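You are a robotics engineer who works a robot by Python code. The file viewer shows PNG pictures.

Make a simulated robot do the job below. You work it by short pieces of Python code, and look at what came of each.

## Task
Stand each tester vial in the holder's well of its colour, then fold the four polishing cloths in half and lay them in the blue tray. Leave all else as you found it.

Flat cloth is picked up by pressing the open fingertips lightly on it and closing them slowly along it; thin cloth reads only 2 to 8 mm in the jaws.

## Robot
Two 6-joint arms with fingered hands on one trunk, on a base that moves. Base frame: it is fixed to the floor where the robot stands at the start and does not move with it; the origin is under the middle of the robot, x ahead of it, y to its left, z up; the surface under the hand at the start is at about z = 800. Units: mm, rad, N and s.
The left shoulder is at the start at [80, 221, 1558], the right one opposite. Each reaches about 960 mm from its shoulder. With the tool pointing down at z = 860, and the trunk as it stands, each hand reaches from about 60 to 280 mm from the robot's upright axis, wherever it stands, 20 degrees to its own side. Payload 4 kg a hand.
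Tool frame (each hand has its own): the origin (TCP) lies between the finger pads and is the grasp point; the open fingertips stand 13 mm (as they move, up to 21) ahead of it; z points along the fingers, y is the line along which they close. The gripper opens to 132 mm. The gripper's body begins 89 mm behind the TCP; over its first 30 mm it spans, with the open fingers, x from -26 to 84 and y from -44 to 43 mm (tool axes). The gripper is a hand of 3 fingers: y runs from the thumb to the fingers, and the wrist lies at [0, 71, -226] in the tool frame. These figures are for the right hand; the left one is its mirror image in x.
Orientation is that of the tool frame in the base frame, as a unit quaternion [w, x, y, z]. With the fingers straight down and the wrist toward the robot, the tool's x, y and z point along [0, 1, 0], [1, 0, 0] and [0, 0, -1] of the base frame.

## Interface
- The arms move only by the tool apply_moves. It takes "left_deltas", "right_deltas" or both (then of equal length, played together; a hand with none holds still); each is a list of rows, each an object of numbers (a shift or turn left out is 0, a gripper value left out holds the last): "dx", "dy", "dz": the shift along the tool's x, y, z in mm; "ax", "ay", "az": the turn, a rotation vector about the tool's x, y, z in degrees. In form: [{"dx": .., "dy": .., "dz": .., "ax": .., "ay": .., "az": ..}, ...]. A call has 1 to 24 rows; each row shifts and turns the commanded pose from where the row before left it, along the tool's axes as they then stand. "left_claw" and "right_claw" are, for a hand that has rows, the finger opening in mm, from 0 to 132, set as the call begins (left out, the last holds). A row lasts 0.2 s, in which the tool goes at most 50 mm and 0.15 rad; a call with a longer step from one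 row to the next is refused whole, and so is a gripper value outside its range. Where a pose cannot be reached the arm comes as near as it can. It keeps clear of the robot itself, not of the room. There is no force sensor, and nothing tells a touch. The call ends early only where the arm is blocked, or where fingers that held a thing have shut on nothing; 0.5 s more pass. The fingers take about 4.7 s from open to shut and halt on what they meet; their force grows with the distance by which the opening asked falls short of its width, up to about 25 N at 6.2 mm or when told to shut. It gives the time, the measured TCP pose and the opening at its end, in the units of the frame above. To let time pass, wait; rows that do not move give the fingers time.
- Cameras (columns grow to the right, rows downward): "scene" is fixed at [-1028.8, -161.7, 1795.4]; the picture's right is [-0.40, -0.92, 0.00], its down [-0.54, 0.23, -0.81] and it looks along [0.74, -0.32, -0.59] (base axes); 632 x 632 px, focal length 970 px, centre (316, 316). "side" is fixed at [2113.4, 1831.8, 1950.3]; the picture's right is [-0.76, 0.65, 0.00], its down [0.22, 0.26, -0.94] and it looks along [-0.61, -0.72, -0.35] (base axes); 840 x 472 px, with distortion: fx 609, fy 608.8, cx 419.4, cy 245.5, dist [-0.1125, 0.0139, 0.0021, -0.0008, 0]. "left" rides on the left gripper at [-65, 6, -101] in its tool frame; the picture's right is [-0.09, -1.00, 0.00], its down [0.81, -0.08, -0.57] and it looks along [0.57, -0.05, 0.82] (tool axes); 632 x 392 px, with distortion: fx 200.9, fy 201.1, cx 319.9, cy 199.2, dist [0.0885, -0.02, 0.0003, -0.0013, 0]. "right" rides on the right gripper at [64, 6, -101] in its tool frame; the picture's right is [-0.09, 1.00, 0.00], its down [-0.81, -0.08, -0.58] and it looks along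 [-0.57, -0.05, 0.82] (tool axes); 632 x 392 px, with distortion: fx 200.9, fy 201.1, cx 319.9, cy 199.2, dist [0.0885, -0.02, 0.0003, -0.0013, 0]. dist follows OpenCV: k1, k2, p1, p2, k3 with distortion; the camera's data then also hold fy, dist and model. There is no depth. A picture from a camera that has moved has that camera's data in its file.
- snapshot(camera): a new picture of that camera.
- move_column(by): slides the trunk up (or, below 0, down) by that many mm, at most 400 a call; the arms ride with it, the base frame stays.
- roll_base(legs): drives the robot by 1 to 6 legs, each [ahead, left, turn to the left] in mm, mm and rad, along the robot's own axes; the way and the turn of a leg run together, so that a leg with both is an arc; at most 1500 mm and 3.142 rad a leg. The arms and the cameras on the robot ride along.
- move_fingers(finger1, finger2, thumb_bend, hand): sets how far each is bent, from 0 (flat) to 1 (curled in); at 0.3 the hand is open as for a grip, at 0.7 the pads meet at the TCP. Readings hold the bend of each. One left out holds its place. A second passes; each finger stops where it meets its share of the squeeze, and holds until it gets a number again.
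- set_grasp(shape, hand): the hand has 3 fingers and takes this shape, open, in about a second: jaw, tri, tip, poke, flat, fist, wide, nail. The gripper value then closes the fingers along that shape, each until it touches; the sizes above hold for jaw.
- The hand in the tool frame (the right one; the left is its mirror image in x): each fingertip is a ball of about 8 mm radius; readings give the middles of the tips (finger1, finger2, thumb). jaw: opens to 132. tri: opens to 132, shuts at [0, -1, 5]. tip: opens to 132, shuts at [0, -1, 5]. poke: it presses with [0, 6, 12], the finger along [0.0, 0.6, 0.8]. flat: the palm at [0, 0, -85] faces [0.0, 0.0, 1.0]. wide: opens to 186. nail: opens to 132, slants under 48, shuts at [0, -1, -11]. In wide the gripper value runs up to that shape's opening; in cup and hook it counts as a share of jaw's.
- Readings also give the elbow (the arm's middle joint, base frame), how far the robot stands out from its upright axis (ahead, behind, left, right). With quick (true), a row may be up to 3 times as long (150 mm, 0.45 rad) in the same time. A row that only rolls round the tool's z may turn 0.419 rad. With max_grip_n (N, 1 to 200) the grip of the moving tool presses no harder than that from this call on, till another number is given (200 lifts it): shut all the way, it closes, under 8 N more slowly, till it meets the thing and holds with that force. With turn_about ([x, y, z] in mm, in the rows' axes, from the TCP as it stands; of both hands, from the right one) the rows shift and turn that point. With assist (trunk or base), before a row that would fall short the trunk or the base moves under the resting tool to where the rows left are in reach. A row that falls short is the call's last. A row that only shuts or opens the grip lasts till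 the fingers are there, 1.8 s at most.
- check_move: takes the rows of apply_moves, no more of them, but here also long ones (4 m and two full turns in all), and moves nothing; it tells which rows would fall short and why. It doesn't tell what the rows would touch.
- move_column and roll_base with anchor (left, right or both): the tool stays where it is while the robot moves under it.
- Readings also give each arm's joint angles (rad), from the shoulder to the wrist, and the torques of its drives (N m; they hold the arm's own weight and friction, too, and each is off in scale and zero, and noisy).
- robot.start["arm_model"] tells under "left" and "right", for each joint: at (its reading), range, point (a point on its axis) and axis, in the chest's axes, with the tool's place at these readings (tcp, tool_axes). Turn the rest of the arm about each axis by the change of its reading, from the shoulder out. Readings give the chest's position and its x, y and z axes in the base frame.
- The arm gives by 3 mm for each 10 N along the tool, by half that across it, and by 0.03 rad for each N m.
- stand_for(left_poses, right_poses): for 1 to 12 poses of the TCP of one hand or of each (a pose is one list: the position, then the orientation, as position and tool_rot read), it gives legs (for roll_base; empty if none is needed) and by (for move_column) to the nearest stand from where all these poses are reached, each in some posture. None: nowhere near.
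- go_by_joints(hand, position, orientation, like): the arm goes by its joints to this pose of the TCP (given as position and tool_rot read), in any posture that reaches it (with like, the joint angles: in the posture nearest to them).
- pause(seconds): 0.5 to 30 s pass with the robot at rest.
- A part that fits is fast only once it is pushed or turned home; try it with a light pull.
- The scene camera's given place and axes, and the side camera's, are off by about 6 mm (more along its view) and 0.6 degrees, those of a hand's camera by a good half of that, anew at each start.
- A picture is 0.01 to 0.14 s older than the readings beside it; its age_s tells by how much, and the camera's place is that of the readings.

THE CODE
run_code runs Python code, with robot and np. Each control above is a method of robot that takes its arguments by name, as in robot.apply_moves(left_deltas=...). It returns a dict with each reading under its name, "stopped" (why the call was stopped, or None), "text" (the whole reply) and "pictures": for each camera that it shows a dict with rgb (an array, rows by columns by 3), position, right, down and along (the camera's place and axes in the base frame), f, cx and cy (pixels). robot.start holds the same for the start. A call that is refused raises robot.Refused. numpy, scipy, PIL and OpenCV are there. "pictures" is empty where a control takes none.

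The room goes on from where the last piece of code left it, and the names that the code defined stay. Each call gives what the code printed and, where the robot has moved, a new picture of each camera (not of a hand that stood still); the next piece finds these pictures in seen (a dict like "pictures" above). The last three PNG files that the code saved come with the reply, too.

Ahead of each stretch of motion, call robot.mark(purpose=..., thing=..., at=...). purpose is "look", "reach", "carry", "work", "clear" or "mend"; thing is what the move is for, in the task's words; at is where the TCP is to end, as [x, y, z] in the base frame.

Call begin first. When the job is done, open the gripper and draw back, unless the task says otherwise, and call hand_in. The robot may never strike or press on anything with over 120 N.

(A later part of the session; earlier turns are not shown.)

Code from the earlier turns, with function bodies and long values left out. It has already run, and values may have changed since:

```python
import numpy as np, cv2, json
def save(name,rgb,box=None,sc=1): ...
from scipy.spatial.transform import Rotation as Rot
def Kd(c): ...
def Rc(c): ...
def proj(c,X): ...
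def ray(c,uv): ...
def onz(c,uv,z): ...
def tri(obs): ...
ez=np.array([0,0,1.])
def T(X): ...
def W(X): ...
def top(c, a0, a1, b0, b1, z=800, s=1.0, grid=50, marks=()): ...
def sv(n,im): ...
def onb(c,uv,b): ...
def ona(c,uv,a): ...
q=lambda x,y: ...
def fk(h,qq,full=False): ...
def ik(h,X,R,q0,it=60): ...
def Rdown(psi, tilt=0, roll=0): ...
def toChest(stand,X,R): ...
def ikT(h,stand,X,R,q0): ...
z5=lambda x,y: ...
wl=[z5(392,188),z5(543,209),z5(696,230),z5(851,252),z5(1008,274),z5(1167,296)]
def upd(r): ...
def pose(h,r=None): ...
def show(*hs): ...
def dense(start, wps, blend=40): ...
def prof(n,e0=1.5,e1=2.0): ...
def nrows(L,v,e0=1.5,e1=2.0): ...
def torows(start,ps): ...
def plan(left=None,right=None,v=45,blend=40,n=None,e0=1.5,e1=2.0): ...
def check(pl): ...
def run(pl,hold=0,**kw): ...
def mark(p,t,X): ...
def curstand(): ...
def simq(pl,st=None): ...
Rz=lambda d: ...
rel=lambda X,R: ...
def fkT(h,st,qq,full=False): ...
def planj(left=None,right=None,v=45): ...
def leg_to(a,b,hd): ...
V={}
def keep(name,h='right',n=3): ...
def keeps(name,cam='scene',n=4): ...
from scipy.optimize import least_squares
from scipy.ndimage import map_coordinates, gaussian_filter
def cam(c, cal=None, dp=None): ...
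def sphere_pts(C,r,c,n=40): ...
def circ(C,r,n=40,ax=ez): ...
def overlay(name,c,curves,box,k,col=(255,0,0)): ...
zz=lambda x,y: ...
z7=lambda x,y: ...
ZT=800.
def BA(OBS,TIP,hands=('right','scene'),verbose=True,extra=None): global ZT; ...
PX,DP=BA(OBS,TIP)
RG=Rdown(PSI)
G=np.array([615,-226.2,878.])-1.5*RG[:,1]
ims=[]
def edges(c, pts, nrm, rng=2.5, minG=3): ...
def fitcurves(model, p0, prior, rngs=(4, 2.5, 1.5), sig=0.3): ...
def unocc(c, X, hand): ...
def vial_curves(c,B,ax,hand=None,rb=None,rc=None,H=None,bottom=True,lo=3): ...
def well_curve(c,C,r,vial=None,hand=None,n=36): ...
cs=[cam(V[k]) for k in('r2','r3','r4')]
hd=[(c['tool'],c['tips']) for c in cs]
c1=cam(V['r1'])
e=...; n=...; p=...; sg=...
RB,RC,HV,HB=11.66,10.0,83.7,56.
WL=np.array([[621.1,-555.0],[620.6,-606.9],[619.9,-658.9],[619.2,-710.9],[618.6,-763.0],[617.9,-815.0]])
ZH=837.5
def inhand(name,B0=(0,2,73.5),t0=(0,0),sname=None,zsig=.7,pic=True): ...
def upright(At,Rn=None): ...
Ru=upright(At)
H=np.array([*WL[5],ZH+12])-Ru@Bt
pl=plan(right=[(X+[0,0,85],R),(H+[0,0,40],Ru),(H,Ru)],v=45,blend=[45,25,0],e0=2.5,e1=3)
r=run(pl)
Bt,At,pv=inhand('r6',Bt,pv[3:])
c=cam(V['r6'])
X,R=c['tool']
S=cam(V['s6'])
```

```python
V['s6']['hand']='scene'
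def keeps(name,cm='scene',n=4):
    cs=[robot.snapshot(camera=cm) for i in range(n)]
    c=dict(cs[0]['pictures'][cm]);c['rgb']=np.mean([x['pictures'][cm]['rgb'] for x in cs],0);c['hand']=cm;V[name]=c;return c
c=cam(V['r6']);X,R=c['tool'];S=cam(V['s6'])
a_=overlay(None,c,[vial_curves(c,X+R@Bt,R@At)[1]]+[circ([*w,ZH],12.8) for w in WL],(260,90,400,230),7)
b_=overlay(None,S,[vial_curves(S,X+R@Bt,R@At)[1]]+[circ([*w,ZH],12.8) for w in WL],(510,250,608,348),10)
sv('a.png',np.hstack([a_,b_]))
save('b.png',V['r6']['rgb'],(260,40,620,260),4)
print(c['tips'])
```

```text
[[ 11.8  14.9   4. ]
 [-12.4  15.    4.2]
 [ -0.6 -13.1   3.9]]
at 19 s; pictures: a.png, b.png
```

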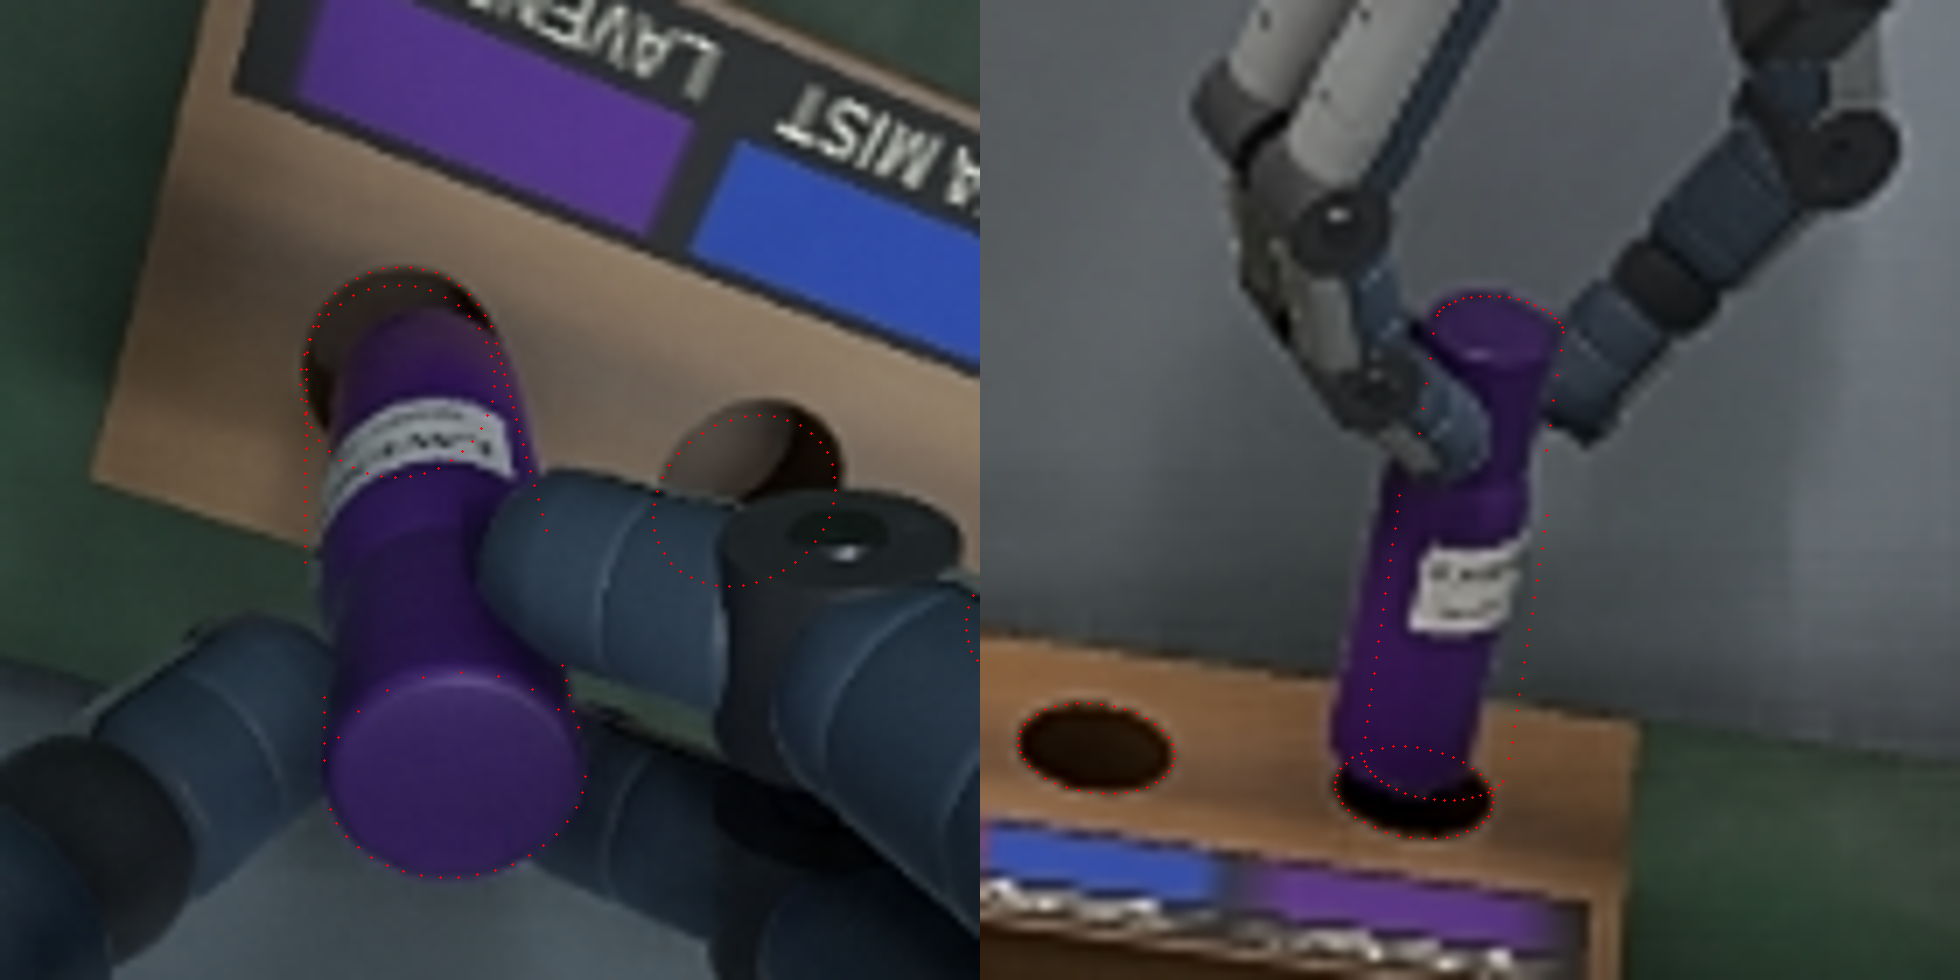

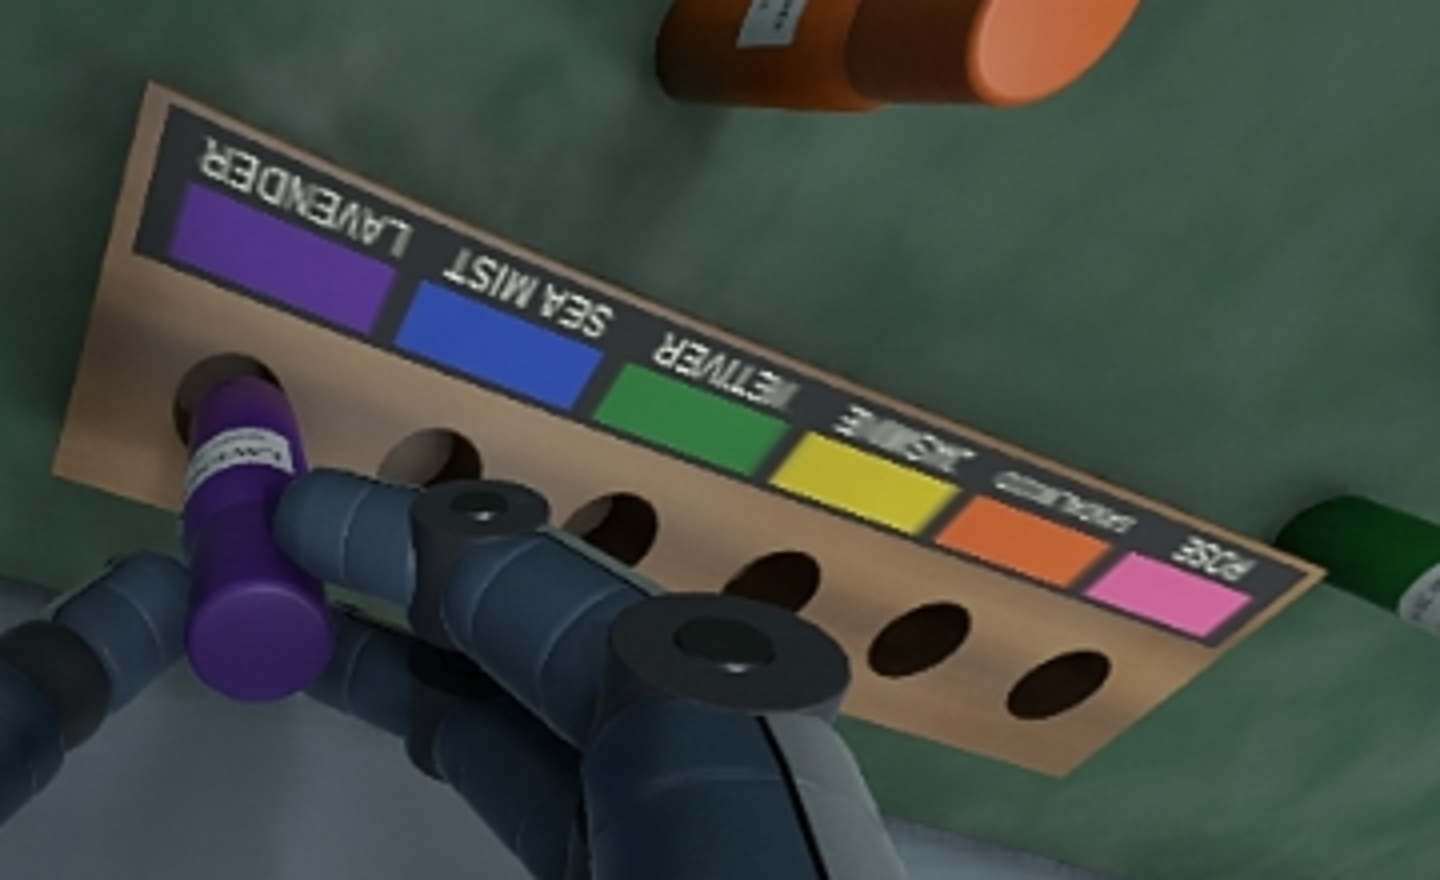

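```python
HC=WL.mean(0);hv=WL[0]-WL[5];hv/=np.linalg.norm(hv);hu=np.array([hv[1],-hv[0]]);PITCH=np.linalg.norm(WL[0]-WL[5])/5
print(HC,hu,hv,PITCH)
def hp(u,v,hs=(0,0,0)):
    # holder-top point; hs: holder shift (a,b,yaw mrad)
    u=np.atleast_1d(u).astype(float);v=np.atleast_1d(v).astype(float);u,v=np.broadcast_arrays(u,v);u2=u-v*hs[2]/1000;v2=v+u*hs[2]/1000
    return np.c_[HC+np.array(hs[:2])+u2[:,None]*hu+v2[:,None]*hv,np.full(len(u),ZH)]
def hidden(c,X,vials,hand):
    m=unocc(c,X,hand);v=X-c['position'];d=np.linalg.norm(v,axis=1);v/=d[:,None]
    for B,ax in vials:
        Cc=B+np.linspace(4,HV-4,20)[:,None]*ax-c['position'];al=v@Cc.T
        m&=((Cc**2).sum(1)[None]-al**2).min(1)>(RB+(3.5 if c['hand']!='scene' else 5))**2
    return m
HD=np.array([-51.,27.5,165.])
def holder_curves(c,vials,hand,free=range(6),hs=(0,0,0),hd=None,rw=12.75,masks=True):
    hd=HD if hd is None else hd;Xs=[];Ts=[]
    for i in free:
        C=hp(0,(2.5-i)*PITCH,hs)[0];X=circ(C,rw if c['hand']!='scene' else rw-.25,24);Xs.append(X);Ts.append(np.cross(ez,X-C)/rw)
    vv=np.linspace(-158,158,24);uu=np.linspace(hd[0]+6,hd[1]-6,8)
    for u in hd[:2]: Xs.append(hp(u,vv,hs));Ts.append(np.tile([*hv,0],(24,1)))
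    for v in(-hd[2],hd[2]): Xs.append(hp(uu,v,hs));Ts.append(np.tile([*hu,0],(8,1)))
    X=np.vstack(Xs);m=np.ones(len(X),bool)
    if masks:
        u=proj(c,X);h,w=c['rgb'].shape[:2];m=hidden(c,X,vials,hand)&(u[:,0]>6)&(u[:,0]<w-6)&(u[:,1]>6)&(u[:,1]<h-6)
    return c,X,np.vstack(Ts),m
S1=cam(V['s1'])
VP={n:onz(S1,u,887.5) for n,u in dict(green=z5(134,136),yellow=z5(141,251),pink=z5(634,404),orange=z5(917,317),blue=(344.5,453.5)).items()}
for n in VP:
    p,sg,e,k=fitcurves(lambda p:[vial_curves(S1,np.array([p[0],p[1],804.3]),ez,bottom=n!='green',lo=3 if n!='green' else 40)],VP[n][:2],lambda p:np.zeros(0),rngs=(2,1.5));VP[n]=np.array([*p,804.3]);print(n,p,sg,e)
stand_v=lambda:[(b,ez) for b in VP.values()]
p,sg,e,k=fitcurves(lambda p:[holder_curves(S1,stand_v(),None,hd=p)],HD,lambda p:np.zeros(0),rngs=(1.5,1.2));print('holder',p,sg,e);HD=p
def vialmap(c,col):
    rgb=np.asarray(c['rgb'],float);ch=(rgb+4)/(rgb+4).sum(-1,keepdims=True);d=np.linalg.norm(ch-col,axis=-1)
    o=dict(c);o['rgb']=np.repeat((255/(1+np.exp((d-.12)/.03)))[...,None],3,-1);return o
def joint(rn,sn,iw,B0,t0,free,others,rngs=(3,2,1.3)):
    c0=V[rn];S=cam(V[sn]);X,R=c0['tool'];tips=c0['tips']
    def get(p):
        Rd=Rot.from_rotvec(p[8:11]/1000).as_matrix();c=cam(c0);cp=c['position']
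        # true tool pose = told pose, turned about the camera and shifted
        c['position']=cp+p[5:8]
        for k in('right','down','along'): c[k]=Rd@c[k]
        Xt=cp+p[5:8]+Rd@(X-cp);Rt=Rd@R;ax=np.array([p[3]/100,p[4]/100,-1.]);ax/=np.linalg.norm(ax)
        return c,Xt,Rt,Xt+Rt@p[:3],Rt@ax,ax
    p0=np.r_[B0,t0,np.zeros(9)];MK={}
    def model(p,vial=True):
        c,Xt,Rt,B,A,_=get(p);hd=((Xt,Rt),tips);new=not MK;vs=[(B,A)]+others
        o=[holder_curves(c,vs,hd,free,p[11:14],masks=new),holder_curves(S,vs,hd,free,p[11:14],masks=new)]
        if vial: o+=[vial_curves(c,B,A,hd if new else None),vial_curves(S,B,A,hd if new else None)]
        if new: MK.update({i:x[3] for i,x in enumerate(o)})
        return [x[:3]+(MK[i],) for i,x in enumerate(o)]
    pr=lambda p:np.r_[(p[:5]-p0[:5])/[5,5,1.5,8,8],p[5:8]/2.5,p[8:11]/5,p[11:14]/3]
    model(p0)
    p,sg,e,n=fitcurves(lambda p:model(p,False),p0,pr,rngs=(4,2))
    MK.clear();p,sg,e,n=fitcurves(model,p,pr,rngs=rngs)
    c,Xt,Rt,B,A,ax=get(p);Wc=hp(0,(2.5-iw)*PITCH,p[11:14])[0]
    print('in hand',p[:5],'pose err',p[5:11],'holder',p[11:],'\nsig',sg,'res %.2f'%e,n);print('bottom-well',B-Wc,'lean%',A[:2]*100)
    o=model(p);u=proj(S,Wc).astype(int)
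    sv('a.png',np.hstack([overlay(None,c,[o[0][1][o[0][3]],o[2][1][o[2][3]]],(260,90,400,230),7),overlay(None,S,[o[1][1][o[1][3]],o[3][1][o[3][3]]],(u[0]-45,u[1]-78,u[0]+53,u[1]+20),10)]))
    return dict(p=p,off=B-Wc,A=A,B=B,Xt=Xt,Rt=Rt,Bt=p[:3],At=ax,Wc=Wc)
J=joint('r6','s6',5,(2.5,1.5,72),(-.5,2),range(6),stand_v())
```

```text
[ 619.55 -684.95] [ 1.   -0.01] [0.01 1.  ] 52.00393831240092
green [ 561.42 -476.29] [0.28 0.12] 0.13691939795358243
yellow [ 498.64 -492.97] [0.28 0.11] 0.21842604096330487
pink [ 454.35 -656.81] [0.35 0.1 ] 0.25120926014681744
orange [ 518.73 -736.71] [0.22 0.09] 0.157680282810774
blue [ 200.09 -553.85] [0.18 0.08] 0.1818095454170643
holder [-52.72  27.79 165.09] [0.23 0.23 0.16] 0.10610722937733315
in hand [ 0.6   1.31 72.97  0.53  2.29] pose err [ 3.19  0.1  -0.01  1.66  4.86  1.53] holder [-0.03  0.23  0.03] 
sig [0.15 0.08 0.29 0.22 0.14 0.78 0.19 0.31 1.   4.08 1.16 0.09 0.06 0.94] res 0.08 420
bottom-well [0.43 2.94 8.15] lean% [ 1.95 -4.27]
at 19 s; pictures: a.png
```

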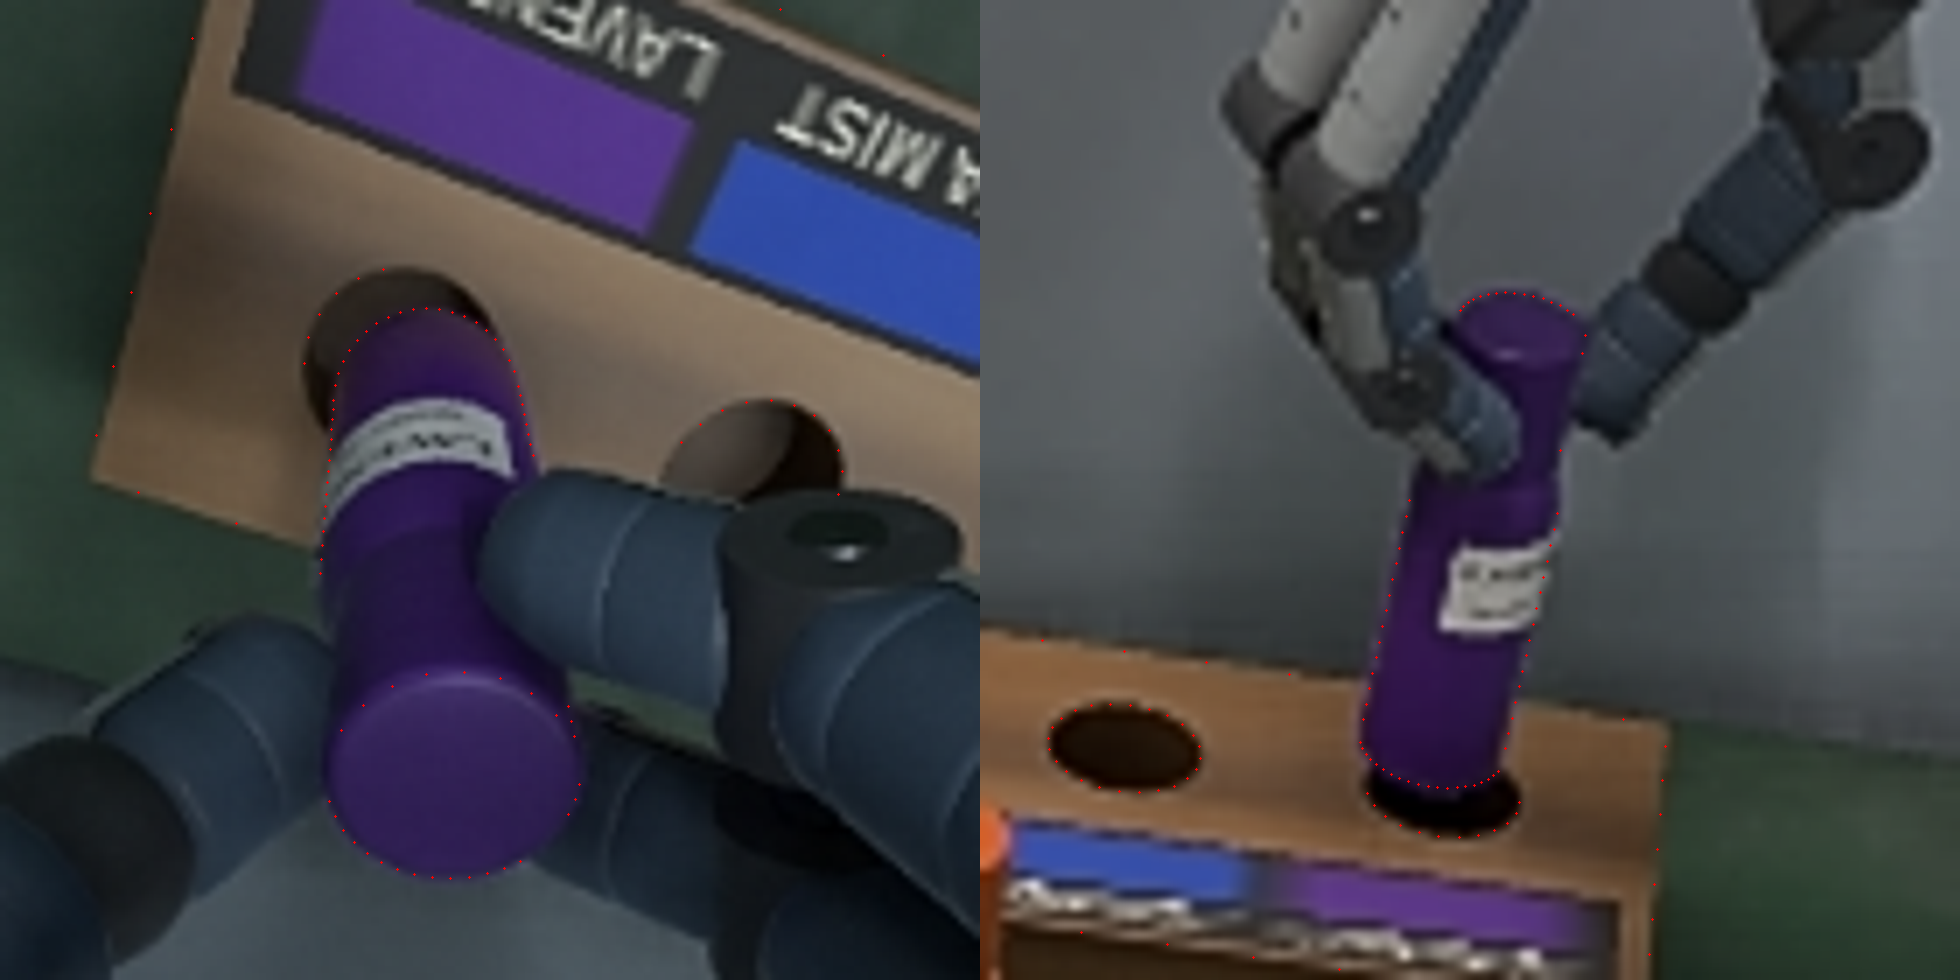

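```python
def aligned(J,h):
    # told tool pose at which the vial is upright with its foot ring h above the well's mouth
    X,R=pose('right');rv=np.cross(J['A'],ez);Rd=Rot.from_rotvec(rv).as_matrix()
    Xt=J['Wc']+[0,0,h]-Rd@(J['B']-J['Xt']);return X+(Xt-J['Xt']),Rd@R
g=aligned(J,4.5);print(g[0]-pose('right')[0])
mark('carry','purple tester vial',aligned(J,-25)[0])
r=run(plan(right=[g],n=3));show('right')
keep('r7');keeps('s7')
J=joint('r7','s7',5,J['Bt'],J['p'][3:5],range(5),stand_v(),rngs=(2,1.3))
```

```text
[-1.85  0.18 -3.43]
right T [ 618.13 -817.02  914.7 ] y [-42.4  90.5   2.4] z [  -1.1    2.2 -100. ] grip 14.5 q [ 0.69  0.77  0.    0.82 -0.35 -1.   -2.57]
t 20.1 robot [   0.02 -149.7 ] 1.8912082609151202 chest z 1419.0
in hand [ 0.03  3.11 73.77  0.44 -0.88] pose err [ 0.64  0.59  1.44 -2.44  1.03 -4.03] holder [-0.03  0.28  0.14] 
sig [0.14 0.09 0.34 0.23 0.16 0.53 0.21 0.3  0.96 2.76 1.17 0.09 0.07 1.04] res 0.10 413
bottom-well [-1.37  1.97  4.83] lean% [ 1.14 -2.9 ]
at 20 s; pictures: scene, right, side, a.png
```

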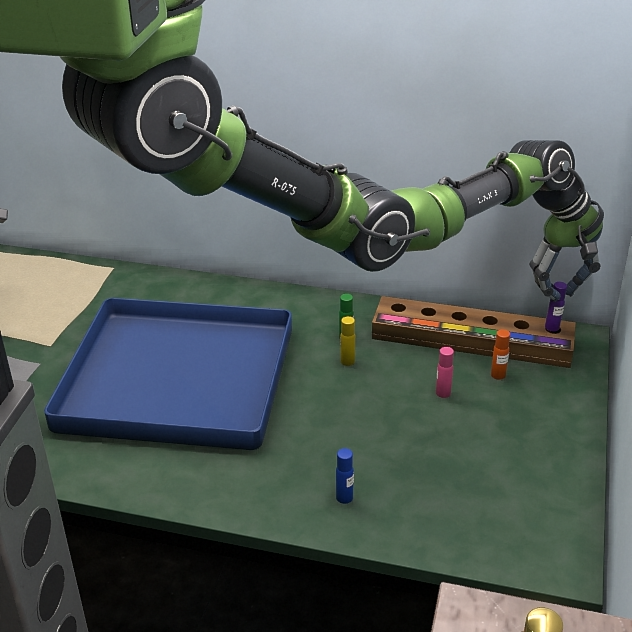

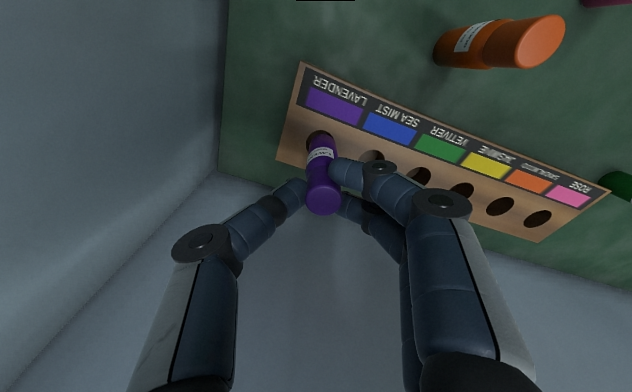

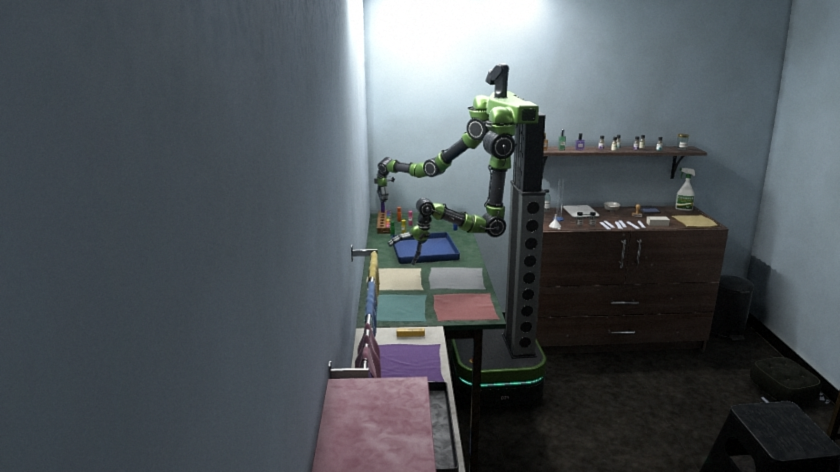

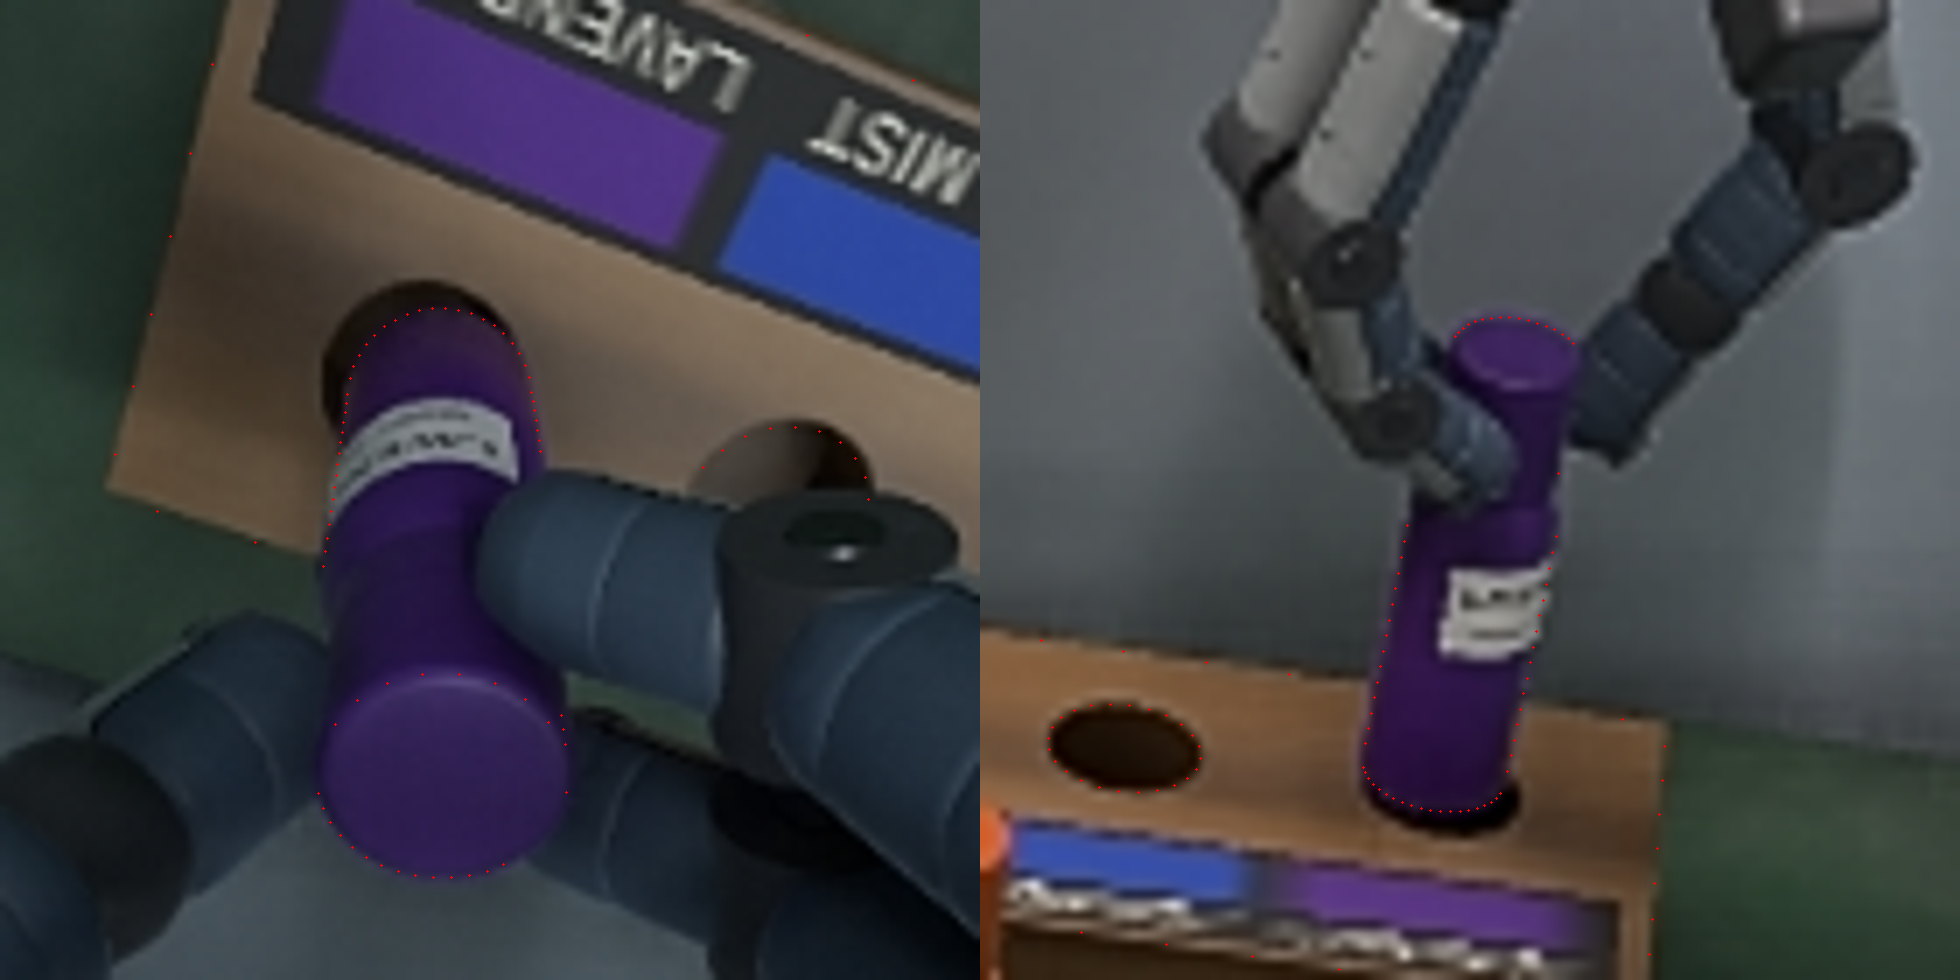

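```python
PE=np.array([3.19,.1,0,1.66,4.86,1.53])
def joint(rn,sn,iw,B0,t0,free,others,rngs=(3,2,1.3),pe=None,hr=(3,2,1.3),quiet=False):
    c0=V[rn];S=cam(V[sn]);X,R=c0['tool'];tips=c0['tips'];pe=PE if pe is None else pe
    def get(p):
        Rd=Rot.from_rotvec(p[8:11]/1000).as_matrix();c=cam(c0);cp=c['position']
        c['position']=cp+p[5:8]
        for k in('right','down','along'): c[k]=Rd@c[k]
        Xt=cp+p[5:8]+Rd@(X-cp);Rt=Rd@R;ax=np.array([p[3]/100,p[4]/100,-1.]);ax/=np.linalg.norm(ax)
        return c,Xt,Rt,Xt+Rt@p[:3],Rt@ax,ax
    p0=np.r_[B0,t0,pe,np.zeros(3)];MK={}
    def model(p,vial=True):
        c,Xt,Rt,B,A,_=get(p);hd=((Xt,Rt),tips);new=not MK;vs=[(B,A)]+others
        o=[holder_curves(c,vs,hd,free,p[11:14],masks=new),holder_curves(S,vs,hd,free,p[11:14],masks=new)]
        if new and not vial:
            k=24*len(free);o[0][3][k:k+24]=False
        if vial: o+=[vial_curves(c,B,A,hd if new else None),vial_curves(S,B,A,hd if new else None)]
        if new: MK.update({i:x[3] for i,x in enumerate(o)})
        return [x[:3]+(MK[i],) for i,x in enumerate(o)]
    pr=lambda p:np.r_[(p[:5]-p0[:5])/[5,5,1.5,8,8],p[5:8]/3,p[8:11]/5,p[11:14]/3]
    p,sg,e,n=fitcurves(lambda p:model(p,False),p0,pr,rngs=hr)
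    MK.clear();model(p);MK[0][24*len(free):24*len(free)+24]=False
    p,sg,e,n=fitcurves(model,p,pr,rngs=rngs)
    c,Xt,Rt,B,A,ax=get(p);Wc=hp(0,(2.5-iw)*PITCH,p[11:14])[0]
    if not quiet: print('in hand',p[:5],'pose err',p[5:11],'holder',p[11:],'res %.2f'%e,n);print('bottom-well',B-Wc,'lean%',A[:2]*100)
    o=model(p);u=proj(S,Wc).astype(int)
    sv('a.png',np.hstack([overlay(None,c,[o[0][1][o[0][3]],o[2][1][o[2][3]],circ(Wc,12.75)],(260,90,400,230),7),overlay(None,S,[o[1][1][o[1][3]],o[3][1][o[3][3]]],(u[0]-45,u[1]-78,u[0]+53,u[1]+20),10)]))
    return dict(p=p,off=B-Wc,A=A,B=B,Xt=Xt,Rt=Rt,Bt=p[:3],At=ax,Wc=Wc,e=e)
J6=joint('r6','s6',5,(.6,1.3,73),(.5,2.3),range(6),stand_v(),rngs=(2,1.3))
J=joint('r7','s7',5,J['Bt'],J['p'][3:5],range(6),stand_v(),rngs=(2,1.3))
print(V['r7']['tips'],V['r7']['age_s'])
```

```text
in hand [ 0.56  1.31 73.13  0.48  2.23] pose err [3.36 0.13 0.07 1.53 5.66 1.53] holder [-0.03  0.23  0.05] res 0.08 417
bottom-well [0.49 2.97 8.02] lean% [ 2.1  -4.28]
in hand [ 0.12  3.05 73.64  0.45 -0.76] pose err [ 2.81 -0.15  0.32  1.33  3.79  1.05] holder [-0.06  0.24 -0.32] res 0.09 397
bottom-well [0.21 2.13 3.8 ] lean% [ 1.37 -3.17]
[[ 11.8  14.9   4. ]
 [-12.4  15.    4.2]
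 [ -0.1 -13.9   4.3]] 0.027
at 20 s; pictures: a.png
```

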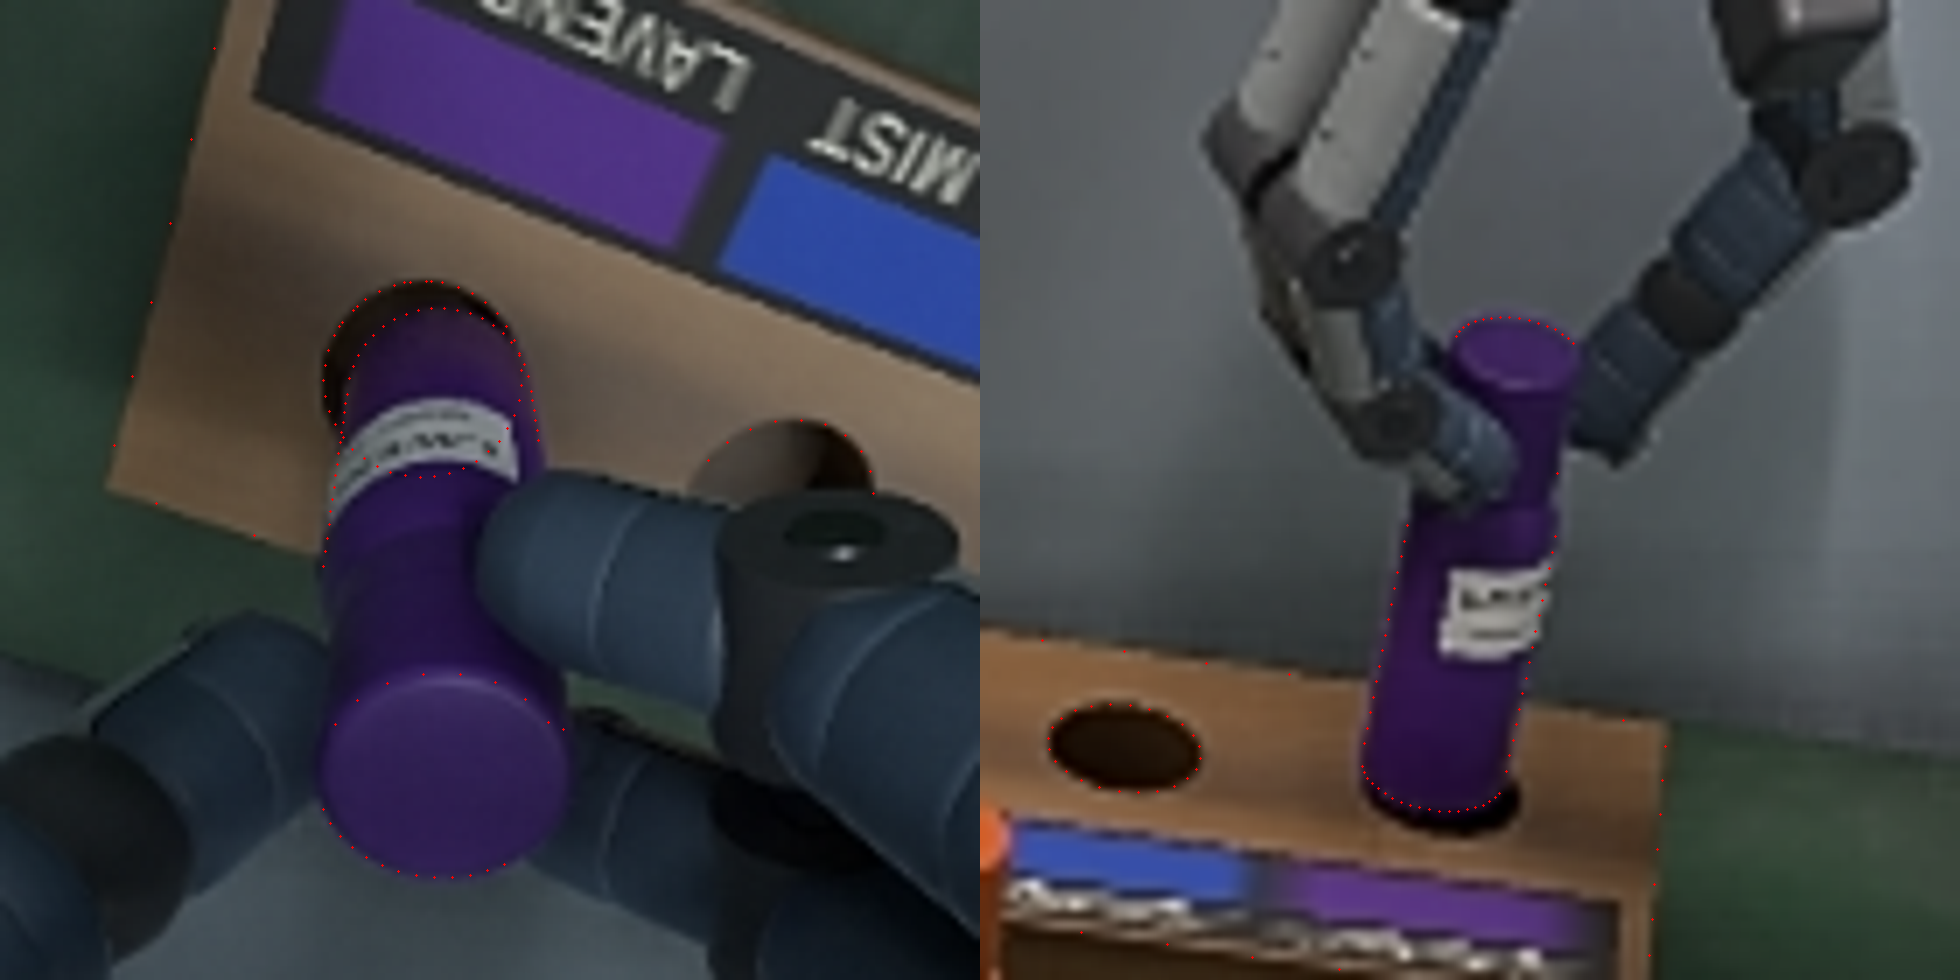

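```python
X,R=pose('right')
g=aligned(J,4.3);print(g[0]-X)
r=run(plan(right=[g],n=2));show('right')
keep('r8');keeps('s8')
J=joint('r8','s8',5,J['Bt'],J['p'][3:5],range(6),stand_v(),rngs=(3,2,1.3));print(V['r8']['tips'])
```

```text
[-1.22  0.21  0.63]
right T [ 616.21 -817.48  915.6 ] y [-42.5  90.5  -0.9] z [  -0.3   -1.1 -100. ] grip 14.2 q [ 0.68  0.74  0.    0.87 -0.37 -1.   -2.56]
t 20.9 robot [   0.02 -149.7 ] 1.8912082609151202 chest z 1419.0
in hand [ 2.06  3.39 73.46 -2.07 -0.7 ] pose err [ 2.75 -0.29  0.46  1.59  3.23  0.8 ] holder [-0.05  0.28 -0.18] res 0.09 389
bottom-well [-3.   -1.4   4.95] lean% [2.76 1.18]
[[ 11.8  14.9   4. ]
 [-12.4  15.    4.2]
 [ -0.3 -13.5   3.8]]
at 21 s; pictures: scene, side, a.png
```

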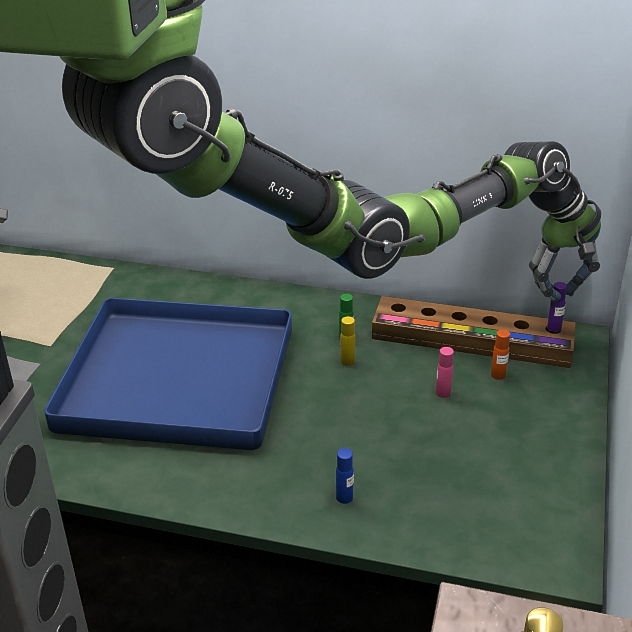

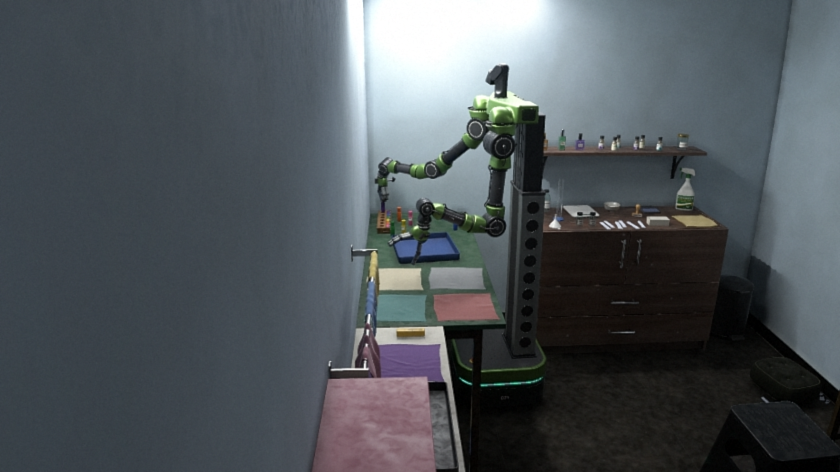

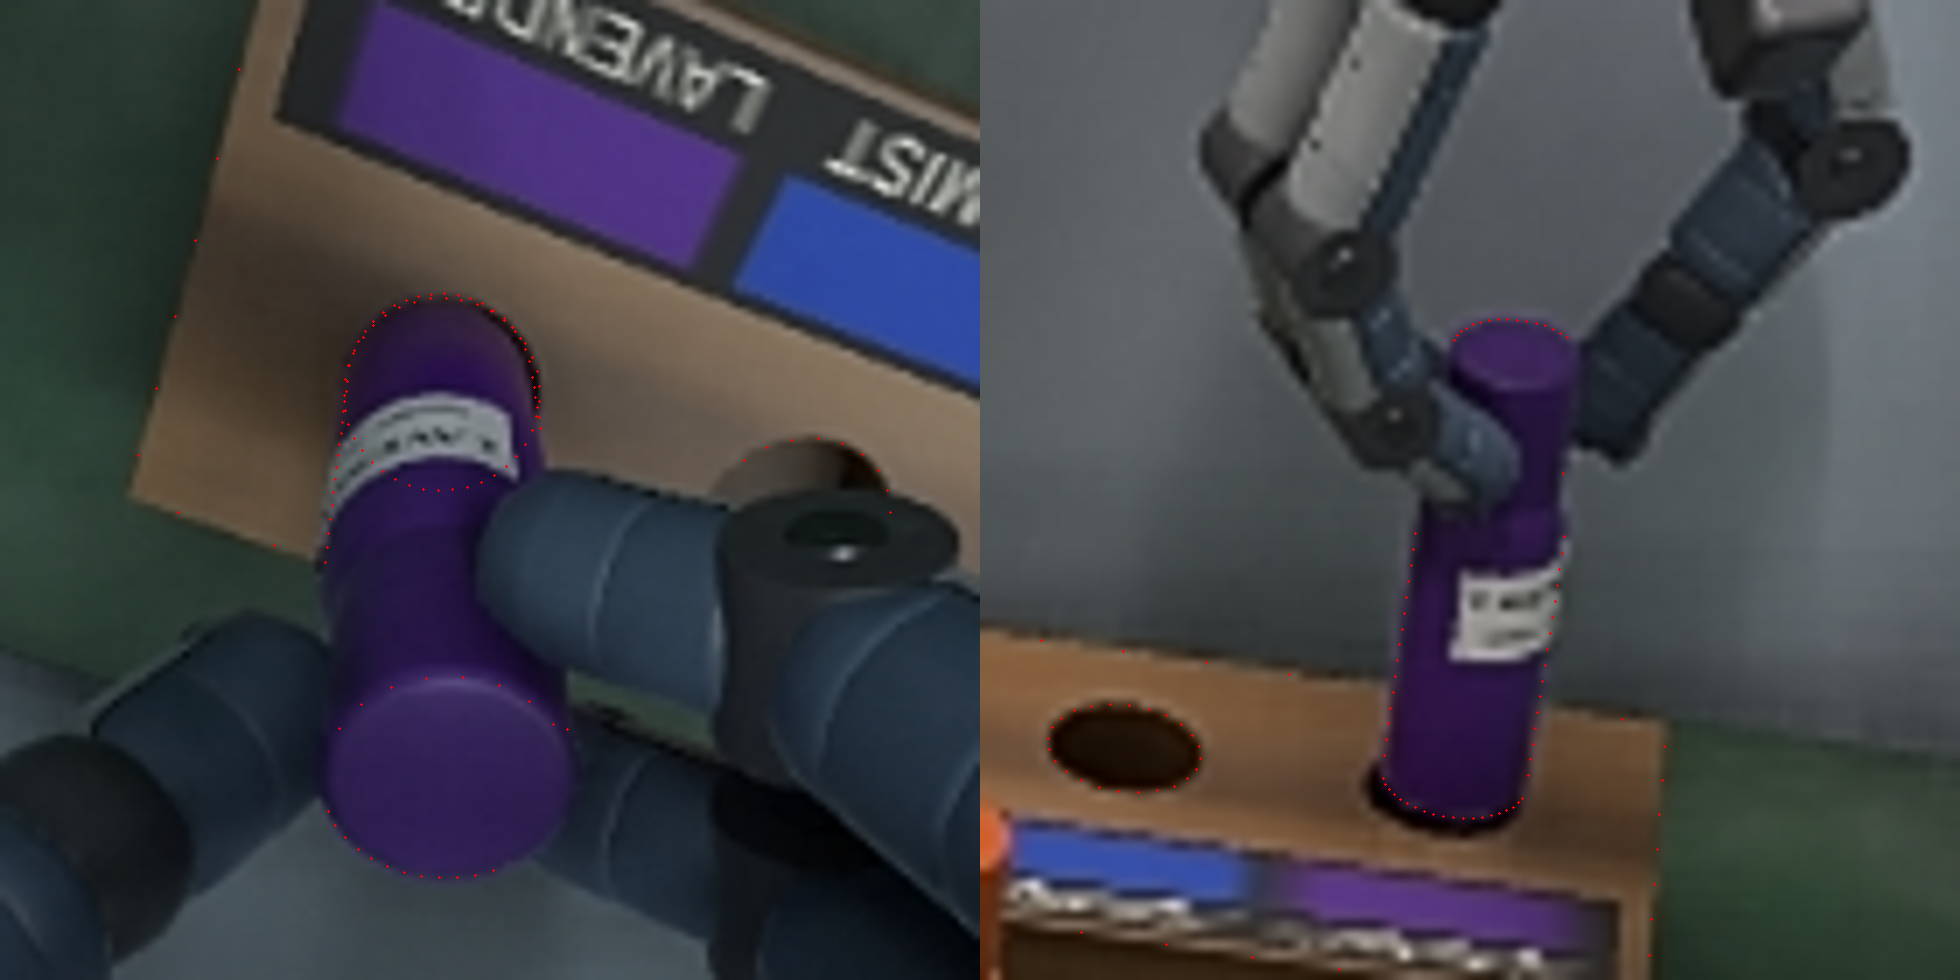

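```python
X,R=pose('right')
g=(X-[J['off'][0],J['off'][1],0],R)
r=run(plan(right=[g],n=2));show('right')
keep('r9');keeps('s9')
J=joint('r9','s9',5,J['Bt'],J['p'][3:5],range(6),stand_v(),rngs=(3,2,1.3));print(V['r9']['tips'])
```

```text
right T [ 618.96 -816.14  916.  ] y [-42.5  90.5  -0.9] z [  -0.4   -1.2 -100. ] grip 13.9 q [ 0.68  0.74  0.    0.87 -0.38 -0.99 -2.55]
t 21.5 robot [   0.02 -149.7 ] 1.8912082609151202 chest z 1419.0
in hand [ 5.14  3.63 71.32 -3.87 -0.79] pose err [ 2.65  0.04 -0.96  3.79  0.65  2.16] holder [-0.    0.23  0.48] res 0.08 387
bottom-well [-3.06 -0.37  6.28] lean% [4.33 1.75]
[[ 11.8  14.9   4. ]
 [-12.4  15.    4.2]
 [ -0.3 -13.5   3.8]]
at 21 s; pictures: scene, right, side, a.png
```

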